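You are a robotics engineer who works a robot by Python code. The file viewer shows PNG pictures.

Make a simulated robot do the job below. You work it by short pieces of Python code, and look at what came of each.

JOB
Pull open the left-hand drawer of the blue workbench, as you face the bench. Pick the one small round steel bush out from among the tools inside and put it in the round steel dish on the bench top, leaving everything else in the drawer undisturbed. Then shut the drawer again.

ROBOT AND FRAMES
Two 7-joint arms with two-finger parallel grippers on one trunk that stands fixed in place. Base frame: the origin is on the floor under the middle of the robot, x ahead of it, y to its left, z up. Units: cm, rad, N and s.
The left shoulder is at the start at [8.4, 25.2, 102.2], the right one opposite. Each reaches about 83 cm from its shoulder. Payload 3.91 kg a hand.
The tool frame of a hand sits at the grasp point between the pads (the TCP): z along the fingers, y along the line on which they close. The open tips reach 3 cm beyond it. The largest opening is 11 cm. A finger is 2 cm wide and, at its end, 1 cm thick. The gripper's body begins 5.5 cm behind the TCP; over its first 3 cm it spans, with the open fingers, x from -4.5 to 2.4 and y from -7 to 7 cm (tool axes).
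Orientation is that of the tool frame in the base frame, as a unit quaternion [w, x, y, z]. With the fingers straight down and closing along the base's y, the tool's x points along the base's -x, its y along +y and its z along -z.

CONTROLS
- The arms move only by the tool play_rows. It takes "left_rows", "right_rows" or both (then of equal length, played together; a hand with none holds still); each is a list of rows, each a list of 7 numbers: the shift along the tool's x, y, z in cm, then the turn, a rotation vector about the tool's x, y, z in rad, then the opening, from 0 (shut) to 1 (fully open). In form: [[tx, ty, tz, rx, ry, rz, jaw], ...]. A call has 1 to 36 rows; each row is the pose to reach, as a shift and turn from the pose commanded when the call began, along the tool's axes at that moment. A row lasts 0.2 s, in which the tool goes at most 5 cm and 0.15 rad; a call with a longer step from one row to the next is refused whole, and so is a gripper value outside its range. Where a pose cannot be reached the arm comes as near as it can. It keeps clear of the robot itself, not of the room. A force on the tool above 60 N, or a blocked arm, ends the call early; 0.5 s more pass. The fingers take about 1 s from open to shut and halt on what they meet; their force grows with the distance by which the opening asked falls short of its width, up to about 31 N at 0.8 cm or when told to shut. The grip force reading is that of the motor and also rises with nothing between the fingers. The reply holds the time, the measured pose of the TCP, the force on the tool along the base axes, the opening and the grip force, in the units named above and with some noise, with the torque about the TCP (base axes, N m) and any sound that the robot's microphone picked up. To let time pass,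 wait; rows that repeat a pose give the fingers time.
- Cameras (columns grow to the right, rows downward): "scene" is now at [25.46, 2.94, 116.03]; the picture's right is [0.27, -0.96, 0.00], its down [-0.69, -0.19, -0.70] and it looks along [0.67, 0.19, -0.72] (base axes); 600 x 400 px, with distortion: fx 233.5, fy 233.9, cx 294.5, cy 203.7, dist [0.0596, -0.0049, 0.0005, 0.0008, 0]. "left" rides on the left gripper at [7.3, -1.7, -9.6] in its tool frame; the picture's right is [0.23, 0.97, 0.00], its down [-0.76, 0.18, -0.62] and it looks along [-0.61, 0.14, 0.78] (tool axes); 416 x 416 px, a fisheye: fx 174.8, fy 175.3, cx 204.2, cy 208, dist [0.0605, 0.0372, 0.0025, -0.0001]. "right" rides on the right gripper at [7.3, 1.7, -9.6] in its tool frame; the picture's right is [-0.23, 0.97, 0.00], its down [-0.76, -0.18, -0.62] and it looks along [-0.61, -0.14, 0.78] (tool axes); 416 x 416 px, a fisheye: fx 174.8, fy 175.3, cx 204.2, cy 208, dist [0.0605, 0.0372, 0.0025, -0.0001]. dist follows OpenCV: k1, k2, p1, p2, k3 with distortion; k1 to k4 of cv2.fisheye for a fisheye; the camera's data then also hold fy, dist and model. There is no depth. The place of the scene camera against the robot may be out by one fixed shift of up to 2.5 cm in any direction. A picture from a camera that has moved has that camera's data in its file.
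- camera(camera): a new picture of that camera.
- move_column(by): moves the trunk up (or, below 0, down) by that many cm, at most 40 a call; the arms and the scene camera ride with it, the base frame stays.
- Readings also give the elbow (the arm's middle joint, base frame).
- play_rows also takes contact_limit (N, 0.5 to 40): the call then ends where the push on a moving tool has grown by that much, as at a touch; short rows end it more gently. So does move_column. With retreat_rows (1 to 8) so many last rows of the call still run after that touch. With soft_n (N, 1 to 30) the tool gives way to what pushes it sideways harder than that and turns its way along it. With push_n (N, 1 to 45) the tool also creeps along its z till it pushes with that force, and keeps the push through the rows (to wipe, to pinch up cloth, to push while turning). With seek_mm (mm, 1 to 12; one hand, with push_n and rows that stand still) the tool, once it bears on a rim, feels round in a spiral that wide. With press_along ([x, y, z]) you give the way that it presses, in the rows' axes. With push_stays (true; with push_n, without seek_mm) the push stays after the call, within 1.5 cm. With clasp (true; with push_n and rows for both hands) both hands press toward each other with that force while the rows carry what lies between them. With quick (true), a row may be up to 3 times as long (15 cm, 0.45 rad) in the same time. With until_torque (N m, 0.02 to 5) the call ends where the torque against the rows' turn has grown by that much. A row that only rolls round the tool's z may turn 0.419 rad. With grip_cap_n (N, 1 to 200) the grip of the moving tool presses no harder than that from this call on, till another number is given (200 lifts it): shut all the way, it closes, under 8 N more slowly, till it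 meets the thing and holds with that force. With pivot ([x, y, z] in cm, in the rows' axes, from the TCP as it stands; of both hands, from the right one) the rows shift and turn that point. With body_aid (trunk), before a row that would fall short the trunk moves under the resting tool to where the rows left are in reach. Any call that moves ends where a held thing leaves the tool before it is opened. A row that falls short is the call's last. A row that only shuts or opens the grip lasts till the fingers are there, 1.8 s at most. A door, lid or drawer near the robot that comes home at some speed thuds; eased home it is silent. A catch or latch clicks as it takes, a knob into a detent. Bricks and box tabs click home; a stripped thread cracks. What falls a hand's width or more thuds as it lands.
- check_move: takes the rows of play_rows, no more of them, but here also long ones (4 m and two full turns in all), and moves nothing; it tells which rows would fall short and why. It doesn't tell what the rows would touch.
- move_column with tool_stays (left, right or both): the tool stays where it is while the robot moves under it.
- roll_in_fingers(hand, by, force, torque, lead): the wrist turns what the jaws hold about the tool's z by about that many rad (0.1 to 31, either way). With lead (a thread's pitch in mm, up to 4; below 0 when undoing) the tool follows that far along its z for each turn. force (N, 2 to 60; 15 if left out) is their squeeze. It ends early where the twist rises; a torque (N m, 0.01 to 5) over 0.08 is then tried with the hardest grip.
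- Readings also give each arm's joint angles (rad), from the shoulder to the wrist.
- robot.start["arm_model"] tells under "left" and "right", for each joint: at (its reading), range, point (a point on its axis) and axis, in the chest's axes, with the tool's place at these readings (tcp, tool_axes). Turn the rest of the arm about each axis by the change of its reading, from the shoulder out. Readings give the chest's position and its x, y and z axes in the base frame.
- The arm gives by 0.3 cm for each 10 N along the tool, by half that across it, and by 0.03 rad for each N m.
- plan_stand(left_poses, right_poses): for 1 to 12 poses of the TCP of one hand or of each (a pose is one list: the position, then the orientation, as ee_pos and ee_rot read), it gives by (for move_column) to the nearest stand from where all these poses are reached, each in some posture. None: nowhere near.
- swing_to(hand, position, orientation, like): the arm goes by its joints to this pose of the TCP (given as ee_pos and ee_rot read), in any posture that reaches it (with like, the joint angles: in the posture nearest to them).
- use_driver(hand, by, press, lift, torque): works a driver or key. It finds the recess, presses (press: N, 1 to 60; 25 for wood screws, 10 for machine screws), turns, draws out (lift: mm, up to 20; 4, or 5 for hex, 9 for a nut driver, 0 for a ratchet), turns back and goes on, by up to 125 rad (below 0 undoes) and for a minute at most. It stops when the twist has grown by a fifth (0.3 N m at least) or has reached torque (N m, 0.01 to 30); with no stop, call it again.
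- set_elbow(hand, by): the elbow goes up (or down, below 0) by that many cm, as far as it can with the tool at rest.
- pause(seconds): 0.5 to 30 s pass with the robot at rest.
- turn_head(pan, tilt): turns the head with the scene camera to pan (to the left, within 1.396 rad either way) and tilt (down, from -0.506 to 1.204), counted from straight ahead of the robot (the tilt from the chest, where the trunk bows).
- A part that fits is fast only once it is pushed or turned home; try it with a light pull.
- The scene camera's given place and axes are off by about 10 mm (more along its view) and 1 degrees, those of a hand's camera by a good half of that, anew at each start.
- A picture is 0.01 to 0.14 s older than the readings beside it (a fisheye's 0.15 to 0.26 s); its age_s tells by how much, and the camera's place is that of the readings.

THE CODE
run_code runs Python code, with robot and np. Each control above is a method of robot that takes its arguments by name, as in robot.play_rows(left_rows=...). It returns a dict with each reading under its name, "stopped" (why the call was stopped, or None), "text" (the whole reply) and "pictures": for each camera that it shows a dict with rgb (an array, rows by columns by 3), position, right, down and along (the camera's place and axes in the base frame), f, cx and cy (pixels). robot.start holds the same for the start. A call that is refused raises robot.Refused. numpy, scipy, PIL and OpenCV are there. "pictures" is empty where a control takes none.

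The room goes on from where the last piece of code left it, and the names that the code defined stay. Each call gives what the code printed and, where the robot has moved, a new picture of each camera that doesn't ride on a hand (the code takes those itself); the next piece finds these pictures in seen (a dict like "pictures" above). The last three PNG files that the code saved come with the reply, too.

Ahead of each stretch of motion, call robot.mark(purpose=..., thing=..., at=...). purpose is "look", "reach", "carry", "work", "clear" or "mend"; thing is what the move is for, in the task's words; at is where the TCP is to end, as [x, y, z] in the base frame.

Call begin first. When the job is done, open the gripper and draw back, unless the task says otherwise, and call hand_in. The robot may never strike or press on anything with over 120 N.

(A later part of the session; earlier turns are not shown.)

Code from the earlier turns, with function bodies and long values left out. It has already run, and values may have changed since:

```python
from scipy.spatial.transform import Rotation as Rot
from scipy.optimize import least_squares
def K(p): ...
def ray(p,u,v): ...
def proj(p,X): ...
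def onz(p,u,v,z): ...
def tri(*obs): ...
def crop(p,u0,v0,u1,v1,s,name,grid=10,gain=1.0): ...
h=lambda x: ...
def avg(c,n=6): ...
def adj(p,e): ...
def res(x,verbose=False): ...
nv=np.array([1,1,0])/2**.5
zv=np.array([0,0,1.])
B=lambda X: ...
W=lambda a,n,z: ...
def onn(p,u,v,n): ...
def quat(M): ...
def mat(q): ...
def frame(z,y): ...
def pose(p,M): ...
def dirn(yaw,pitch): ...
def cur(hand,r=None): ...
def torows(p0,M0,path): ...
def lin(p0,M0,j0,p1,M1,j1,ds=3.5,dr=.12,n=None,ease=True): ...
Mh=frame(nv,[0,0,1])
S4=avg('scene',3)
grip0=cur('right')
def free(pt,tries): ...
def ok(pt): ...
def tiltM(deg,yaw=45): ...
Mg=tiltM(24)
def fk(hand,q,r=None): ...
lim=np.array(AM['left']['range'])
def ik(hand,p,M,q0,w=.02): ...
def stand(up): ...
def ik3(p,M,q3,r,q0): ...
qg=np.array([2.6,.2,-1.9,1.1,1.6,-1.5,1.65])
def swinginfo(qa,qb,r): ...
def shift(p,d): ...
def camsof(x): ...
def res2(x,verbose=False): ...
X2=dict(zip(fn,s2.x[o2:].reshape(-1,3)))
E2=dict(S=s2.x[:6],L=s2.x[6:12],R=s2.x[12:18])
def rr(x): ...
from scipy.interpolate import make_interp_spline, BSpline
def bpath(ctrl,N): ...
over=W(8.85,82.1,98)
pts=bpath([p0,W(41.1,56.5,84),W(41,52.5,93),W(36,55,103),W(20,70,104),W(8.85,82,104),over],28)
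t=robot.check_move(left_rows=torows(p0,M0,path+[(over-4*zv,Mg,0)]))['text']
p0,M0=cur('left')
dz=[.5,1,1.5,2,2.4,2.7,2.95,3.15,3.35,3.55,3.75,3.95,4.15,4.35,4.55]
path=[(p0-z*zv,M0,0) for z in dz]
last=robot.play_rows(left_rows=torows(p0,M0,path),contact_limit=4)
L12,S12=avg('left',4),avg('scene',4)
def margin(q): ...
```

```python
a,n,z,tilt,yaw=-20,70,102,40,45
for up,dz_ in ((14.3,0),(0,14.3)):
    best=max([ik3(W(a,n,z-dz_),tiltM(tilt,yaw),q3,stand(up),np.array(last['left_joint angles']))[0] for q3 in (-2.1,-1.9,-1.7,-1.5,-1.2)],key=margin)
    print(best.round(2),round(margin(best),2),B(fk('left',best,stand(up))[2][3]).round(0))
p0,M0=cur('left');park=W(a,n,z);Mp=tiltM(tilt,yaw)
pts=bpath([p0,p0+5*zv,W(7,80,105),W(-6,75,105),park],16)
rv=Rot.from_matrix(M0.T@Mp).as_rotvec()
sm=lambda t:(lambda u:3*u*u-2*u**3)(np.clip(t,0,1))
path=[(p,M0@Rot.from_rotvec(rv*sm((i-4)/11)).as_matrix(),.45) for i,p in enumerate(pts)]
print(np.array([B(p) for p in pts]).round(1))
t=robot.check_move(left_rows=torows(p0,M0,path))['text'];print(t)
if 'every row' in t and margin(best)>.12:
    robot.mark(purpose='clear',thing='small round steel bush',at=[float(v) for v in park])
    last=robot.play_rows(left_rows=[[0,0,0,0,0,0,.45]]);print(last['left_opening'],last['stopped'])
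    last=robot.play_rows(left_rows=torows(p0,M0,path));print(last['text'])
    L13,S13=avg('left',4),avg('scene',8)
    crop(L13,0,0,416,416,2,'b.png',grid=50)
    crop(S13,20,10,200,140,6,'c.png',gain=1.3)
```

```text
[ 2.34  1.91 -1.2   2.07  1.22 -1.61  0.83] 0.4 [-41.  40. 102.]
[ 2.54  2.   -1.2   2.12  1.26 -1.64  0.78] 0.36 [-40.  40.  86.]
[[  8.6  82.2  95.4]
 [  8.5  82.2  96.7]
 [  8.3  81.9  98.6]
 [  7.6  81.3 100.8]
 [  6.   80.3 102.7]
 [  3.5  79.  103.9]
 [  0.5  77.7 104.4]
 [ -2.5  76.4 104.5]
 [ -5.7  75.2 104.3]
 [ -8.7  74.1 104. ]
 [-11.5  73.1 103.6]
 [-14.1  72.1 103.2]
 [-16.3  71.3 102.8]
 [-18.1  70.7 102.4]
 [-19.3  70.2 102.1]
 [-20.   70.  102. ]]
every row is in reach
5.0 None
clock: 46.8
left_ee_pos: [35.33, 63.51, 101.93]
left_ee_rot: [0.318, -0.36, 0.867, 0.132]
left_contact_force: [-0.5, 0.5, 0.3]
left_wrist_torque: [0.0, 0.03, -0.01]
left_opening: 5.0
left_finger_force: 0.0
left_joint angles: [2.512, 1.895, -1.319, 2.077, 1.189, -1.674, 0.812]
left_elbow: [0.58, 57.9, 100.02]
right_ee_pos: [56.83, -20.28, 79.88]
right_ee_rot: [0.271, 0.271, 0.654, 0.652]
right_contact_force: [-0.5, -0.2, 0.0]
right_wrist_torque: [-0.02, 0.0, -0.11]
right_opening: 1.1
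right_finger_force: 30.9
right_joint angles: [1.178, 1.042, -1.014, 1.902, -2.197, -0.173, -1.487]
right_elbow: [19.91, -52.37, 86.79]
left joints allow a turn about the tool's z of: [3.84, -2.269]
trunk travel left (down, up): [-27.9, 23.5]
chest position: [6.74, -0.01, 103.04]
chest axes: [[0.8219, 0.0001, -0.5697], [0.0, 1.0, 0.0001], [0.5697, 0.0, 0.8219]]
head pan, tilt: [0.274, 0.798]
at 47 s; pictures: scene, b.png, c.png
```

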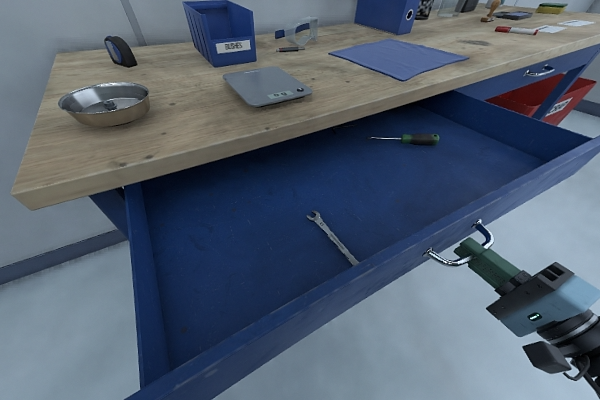

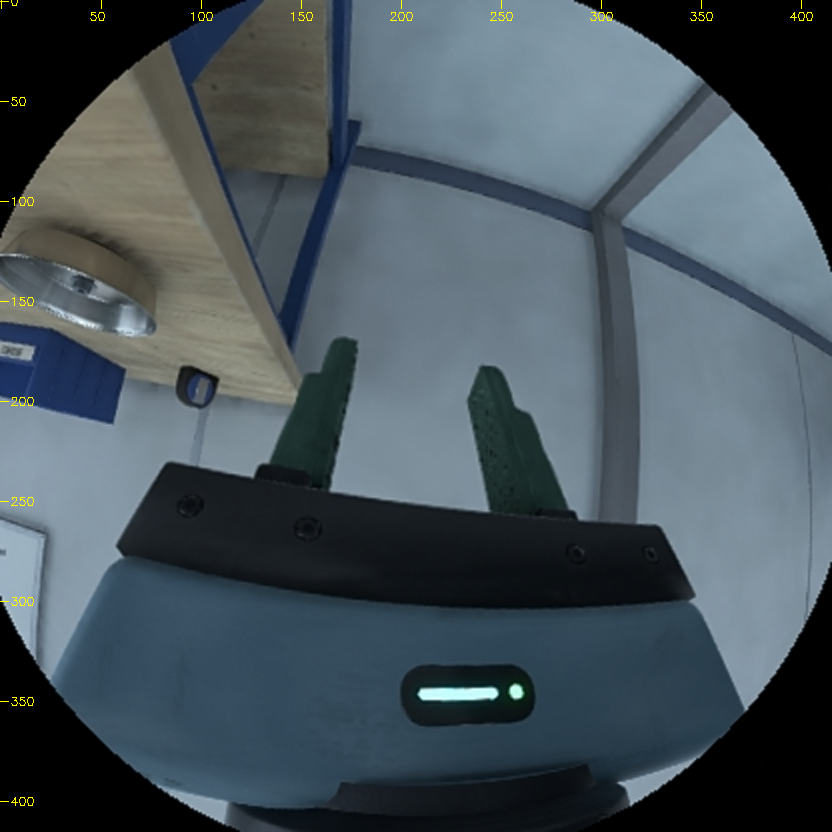

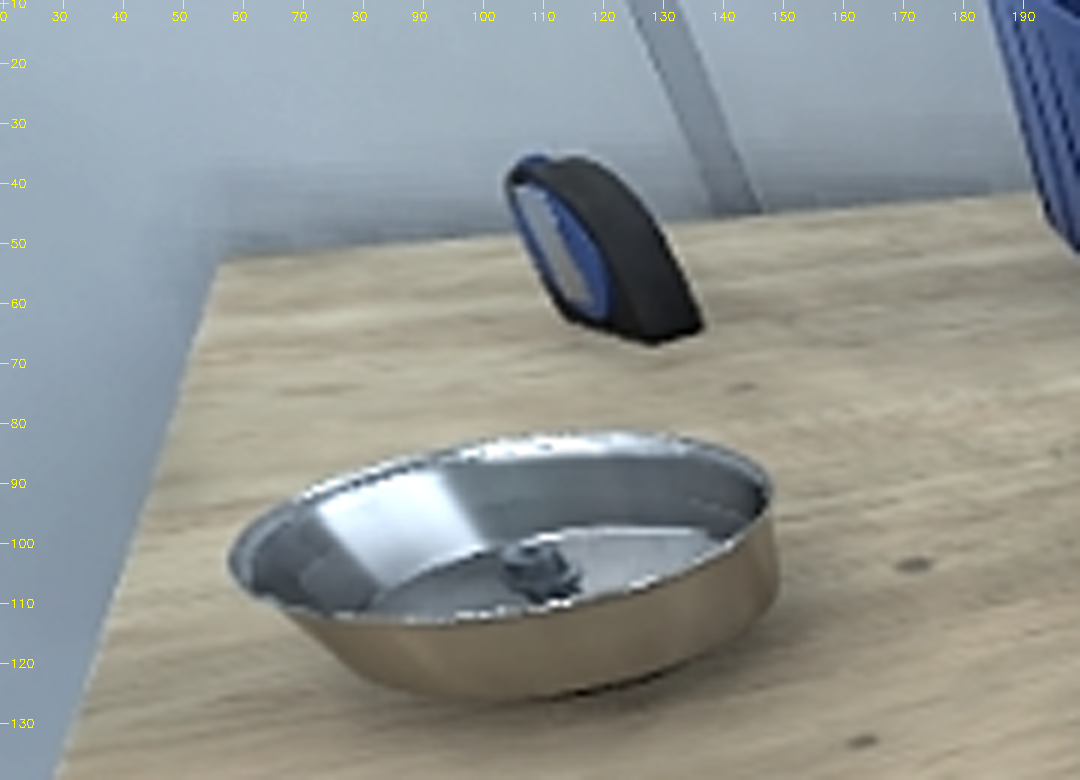

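```python
p0,M0=cur('right');N=22
tgt=W(54.44,53,79.83)
path=[(p0+(tgt-p0)*(3*t*t-2*t**3),M0,0) for t in np.arange(1,N+1)/N]
t=robot.check_move(right_rows=torows(p0,M0,path))['text'];print(t)
if 'every row' in t:
    robot.mark(purpose='work',thing='left-hand drawer',at=[float(v) for v in grip0[0]])
    last=robot.play_rows(right_rows=torows(p0,M0,path),soft_n=8);print(last['stopped'],B(cur('right')[0]),last['right_contact_force'],last['right_opening'])
    if not last['stopped'] and np.linalg.norm(last['right_contact_force'])<15:
        last=robot.move_column(by=-14.3,tool_stays='right');print(last['text']);print(B(cur('right')[0]))
        p0,M0=cur('right')
        print(robot.check_move(right_rows=torows(p0,M0,lin(p0,M0,0,grip0[0]+1*nv,M0,0,n=8)))['text'])
```

```text
every row is in reach
None [54.419 52.849 79.88 ] [-3.3, -5.1, 0.4] 1.1
clock: 54.4
left_ee_pos: [35.49, 63.4, 87.65]
left_ee_rot: [0.318, -0.36, 0.867, 0.133]
left_contact_force: [-0.2, 0.8, -0.7]
left_wrist_torque: [0.02, -0.02, -0.03]
left_opening: 5.0
left_finger_force: 0.1
left_joint angles: [1.78, 2.264, -0.838, 2.129, 1.487, -1.159, 0.887]
left_elbow: [-3.57, 52.12, 98.91]
right_ee_pos: [75.9, -1.06, 79.88]
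right_ee_rot: [0.27, 0.272, 0.655, 0.651]
right_contact_force: [0.3, -4.4, 2.1]
right_wrist_torque: [-0.14, 0.06, -0.16]
right_opening: 1.1
right_finger_force: 30.8
right_joint angles: [1.803, 0.374, -0.974, 1.44, -2.32, 0.293, -1.377]
right_elbow: [40.59, -34.91, 72.99]
trunk travel left (down, up): [-13.6, 37.8]
chest position: [10.58, 0.05, 88.42]
chest axes: [[0.7341, 0.0002, -0.679], [0.0, 1.0, 0.0002], [0.679, -0.0002, 0.7341]]
head pan, tilt: [0.274, 0.798]
[54.419 52.92  79.88 ]
every row is in reach
at 54 s; pictures: scene
```

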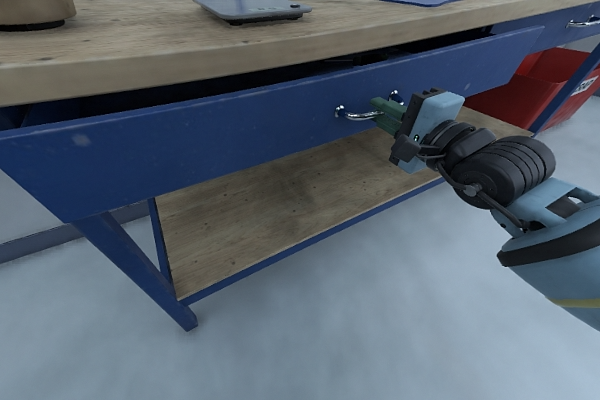

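```python
p0,M0=cur('right')
tgt=grip0[0]+0.9*nv;Ltot=np.linalg.norm(tgt-p0)
ss=list(np.arange(.5,Ltot-1.5,.5))+list(np.linspace(Ltot-1.5,Ltot,7))
path=[(p0+(tgt-p0)*s/Ltot,M0,0) for s in ss]
robot.mark(purpose='work',thing='left-hand drawer',at=[float(v) for v in grip0[0]])
last=robot.play_rows(right_rows=torows(p0,M0,path),contact_limit=14);print(last['text']);print(B(cur('right')[0]),B(grip0[0]))
R14,S14=avg('right',4),avg('scene',6)
crop(R14,110,60,310,260,5,'b.png',gain=1.4)
crop(S14,280,10,520,130,5,'c.png',gain=1.4)
crop(S4,280,10,520,130,5,'a.png',gain=1.4)
```

```text
clock: 60.4
left_ee_pos: [35.49, 63.38, 87.63]
left_ee_rot: [0.318, -0.359, 0.868, 0.132]
left_contact_force: [0.2, 0.3, 0.3]
left_wrist_torque: [0.01, 0.03, 0.01]
left_opening: 5.0
left_finger_force: 0.1
left_joint angles: [1.78, 2.264, -0.838, 2.129, 1.487, -1.159, 0.887]
left_elbow: [-3.57, 52.12, 98.91]
right_ee_pos: [84.29, 7.19, 79.85]
right_ee_rot: [0.269, 0.27, 0.654, 0.653]
right_contact_force: [-5.3, -4.8, -0.2]
right_wrist_torque: [0.01, -0.02, -0.2]
right_opening: 1.1
right_finger_force: 31.1
right_joint angles: [2.285, 0.009, -1.834, 0.689, -1.943, -0.223, -1.028]
right_elbow: [45.46, -22.79, 85.0]
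right joints allow a turn about the tool's z of: [4.014, -2.443]
trunk travel left (down, up): [-13.7, 37.8]
chest position: [10.57, 0.04, 88.41]
chest axes: [[0.7342, 0.0003, -0.6789], [0.0, 1.0, 0.0004], [0.6789, -0.0003, 0.7342]]
head pan, tilt: [0.274, 0.798]
heard: click
stopped in row 28 (right hand): the force on the tool changed by as much as was asked; the commanded pose now lies on the row's line, as far along as the tool got
[54.518 64.686 79.85 ] [54.461 64.743 79.82 ]
at 60 s; pictures: scene, b.png, c.png, a.png
```

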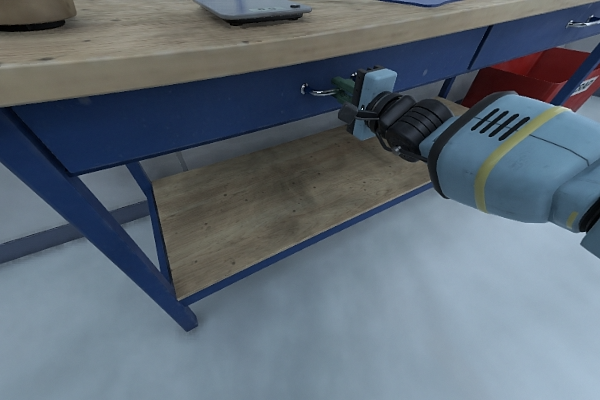

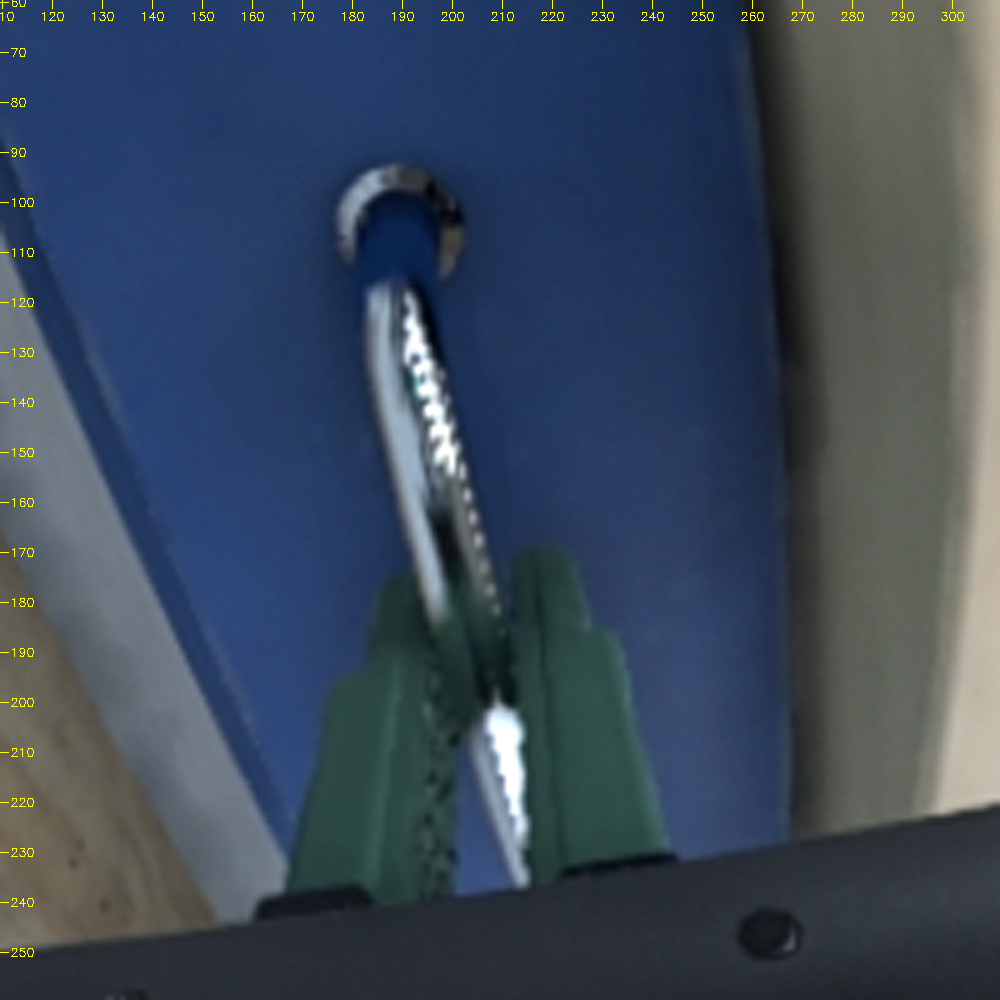

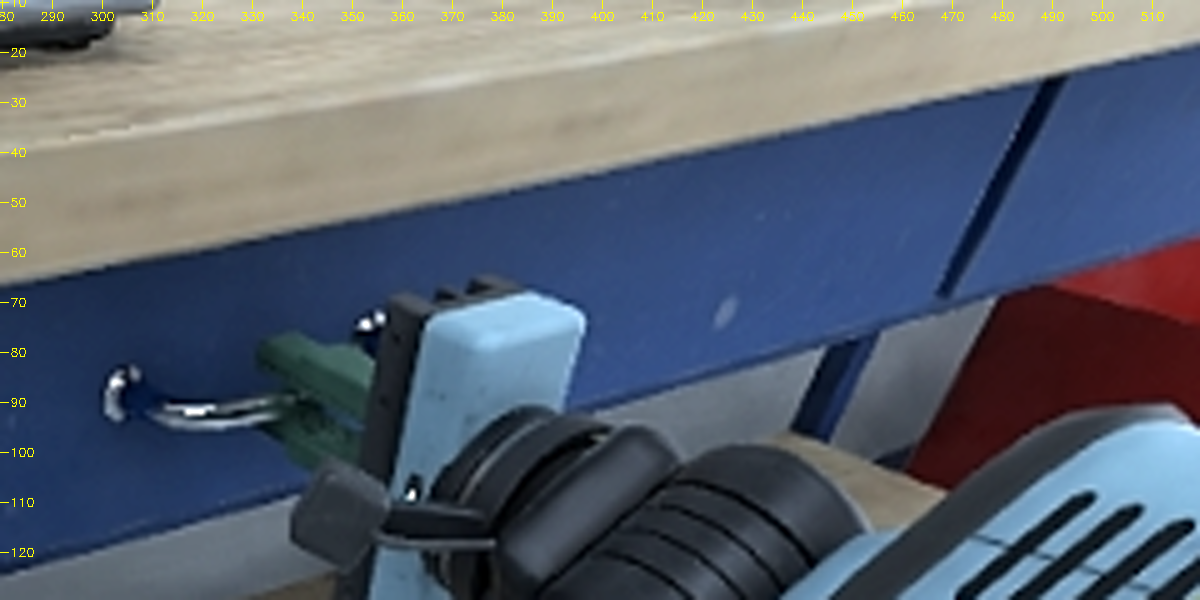

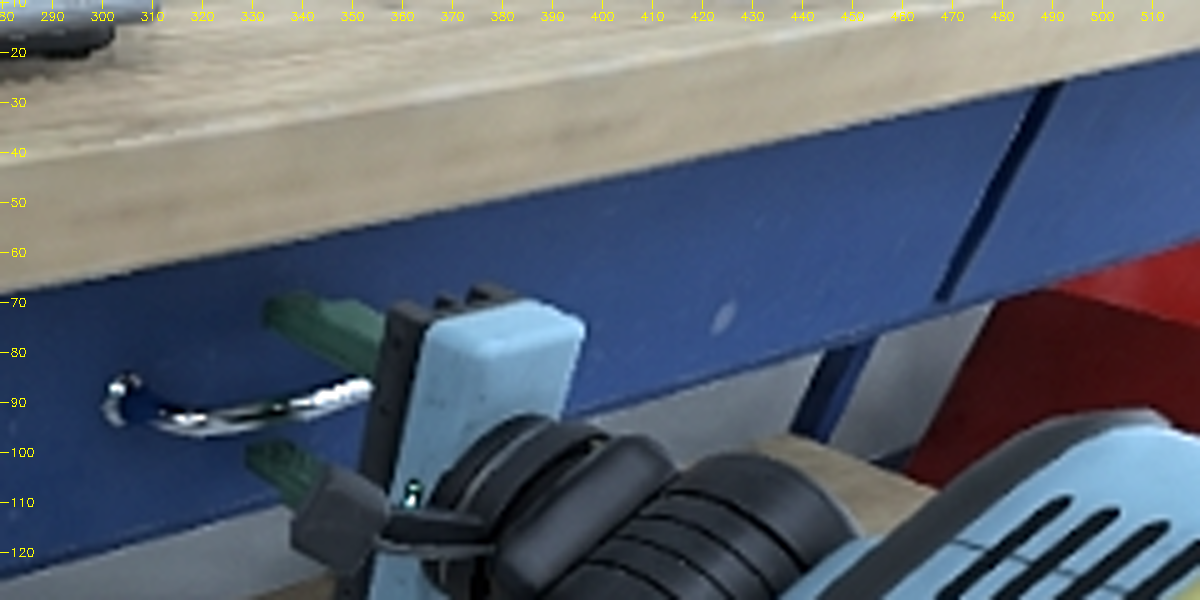

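```python
p0,M0=cur('right');back=p0-20*nv
robot.mark(purpose='clear',thing='handle of the left-hand drawer',at=[float(v) for v in back])
last=robot.play_rows(right_rows=[[0,0,0,0,0,0,.4]]);print(last['right_opening'],last['right_contact_force'])
N=9
path=[(p0+(back-p0)*sm(t),M0,.4+.6*float(sm((t-.45)/.55))) for t in np.arange(1,N+1)/N]
last=robot.play_rows(right_rows=torows(p0,M0,path));print(last['text'])
R15,S15,L15=avg('right',3),avg('scene',6),avg('left',3)
crop(R15,0,0,416,416,2,'a.png',grid=0);crop(L15,0,0,416,416,2,'b.png',grid=0)
crop(S15,285,60,375,110,12,'c.png',gain=1.4)
print(proj(adj(S15,E2['S']),[X2['m1'],X2['m2']]))
```

```text
4.42 [-0.2, -0.1, -0.4]
clock: 64.1
left_ee_pos: [35.55, 63.5, 87.53]
left_ee_rot: [0.316, -0.359, 0.868, 0.132]
left_contact_force: [0.8, -0.1, -0.5]
left_wrist_torque: [-0.02, 0.03, 0.0]
left_opening: 5.0
left_finger_force: 0.0
left_joint angles: [1.782, 2.264, -0.838, 2.129, 1.489, -1.159, 0.885]
left_elbow: [-3.57, 52.12, 98.91]
right_ee_pos: [70.15, -6.62, 80.03]
right_ee_rot: [0.273, 0.27, 0.654, 0.652]
right_contact_force: [-0.5, 0.6, 0.1]
right_wrist_torque: [0.02, -0.03, 0.01]
right_opening: 10.99
right_finger_force: 0.0
right_joint angles: [1.632, 0.553, -0.827, 1.759, -2.363, 0.398, -1.342]
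right_elbow: [35.92, -41.02, 69.77]
right joints allow a turn about the tool's z of: [3.665, -2.269]
trunk travel left (down, up): [-13.7, 37.8]
chest position: [10.57, 0.01, 88.45]
chest axes: [[0.7335, -0.0001, -0.6797], [0.0001, 1.0, -0.0001], [0.6797, 0.0, 0.7335]]
head pan, tilt: [0.274, 0.798]
[[304.399  87.458]
 [353.783  76.398]]
at 64 s; pictures: scene, a.png, b.png, c.png
```

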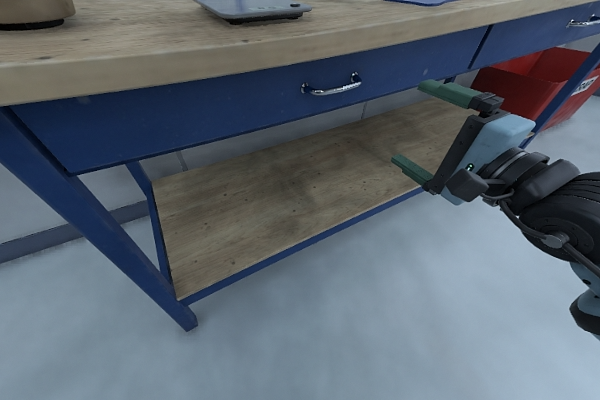

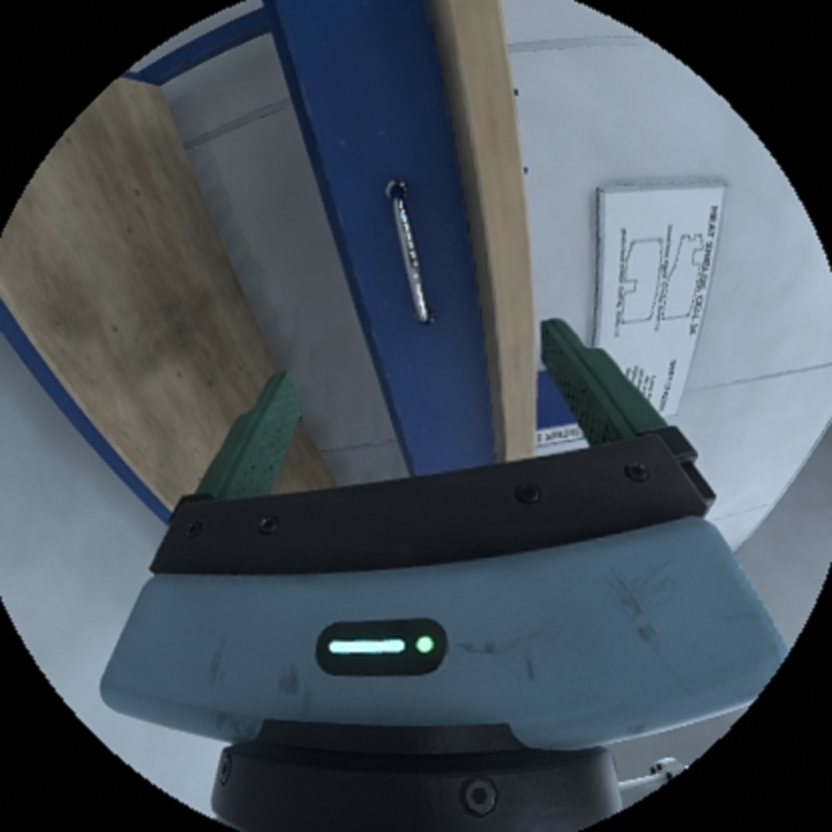

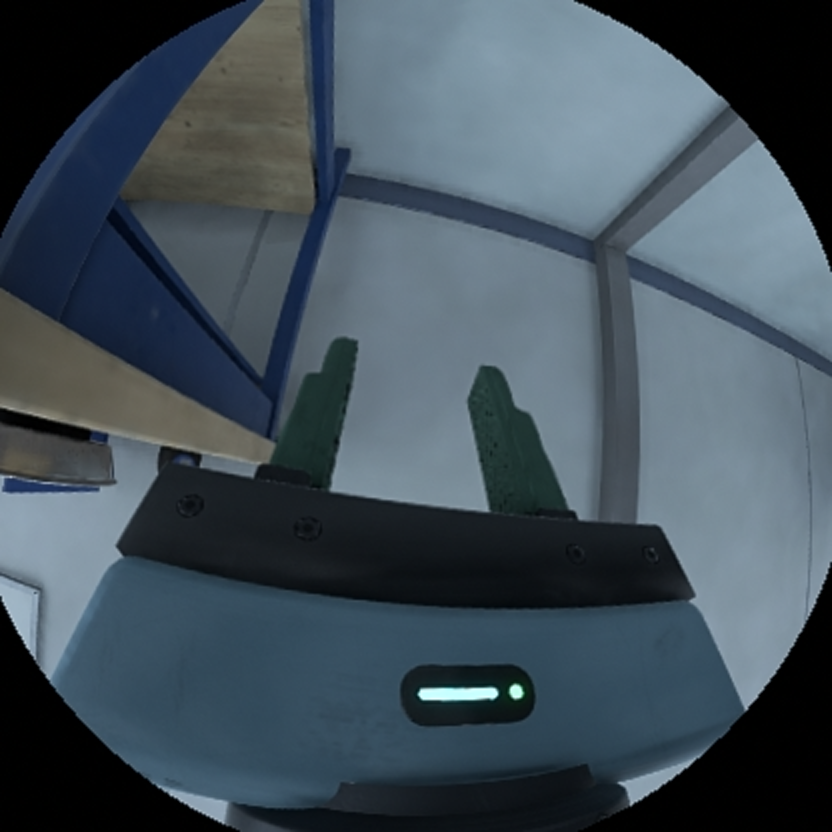

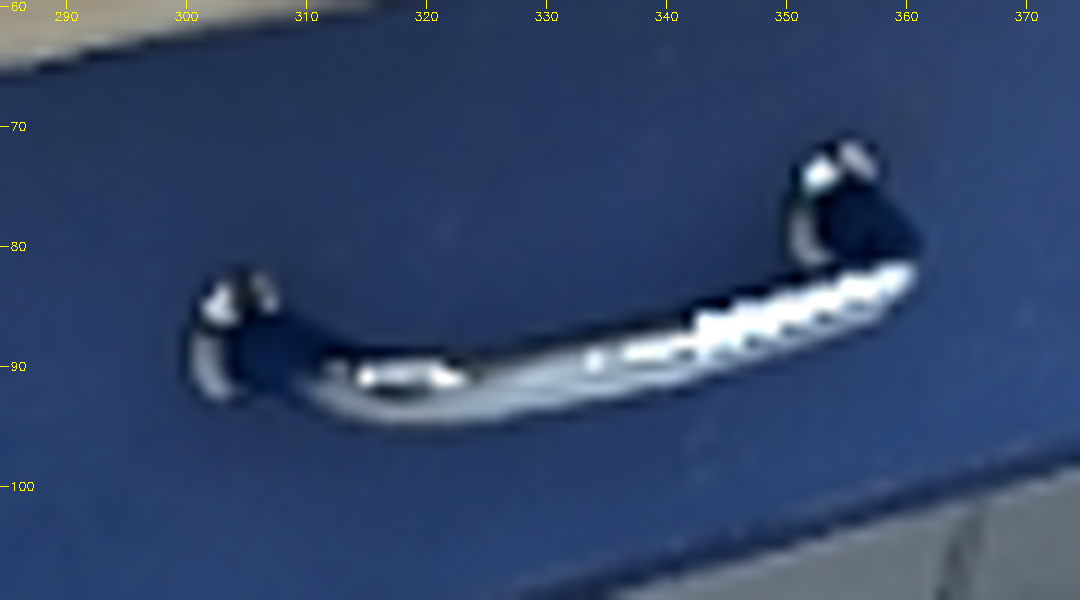

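Request:
hand_in()

```text
Handed in.
```

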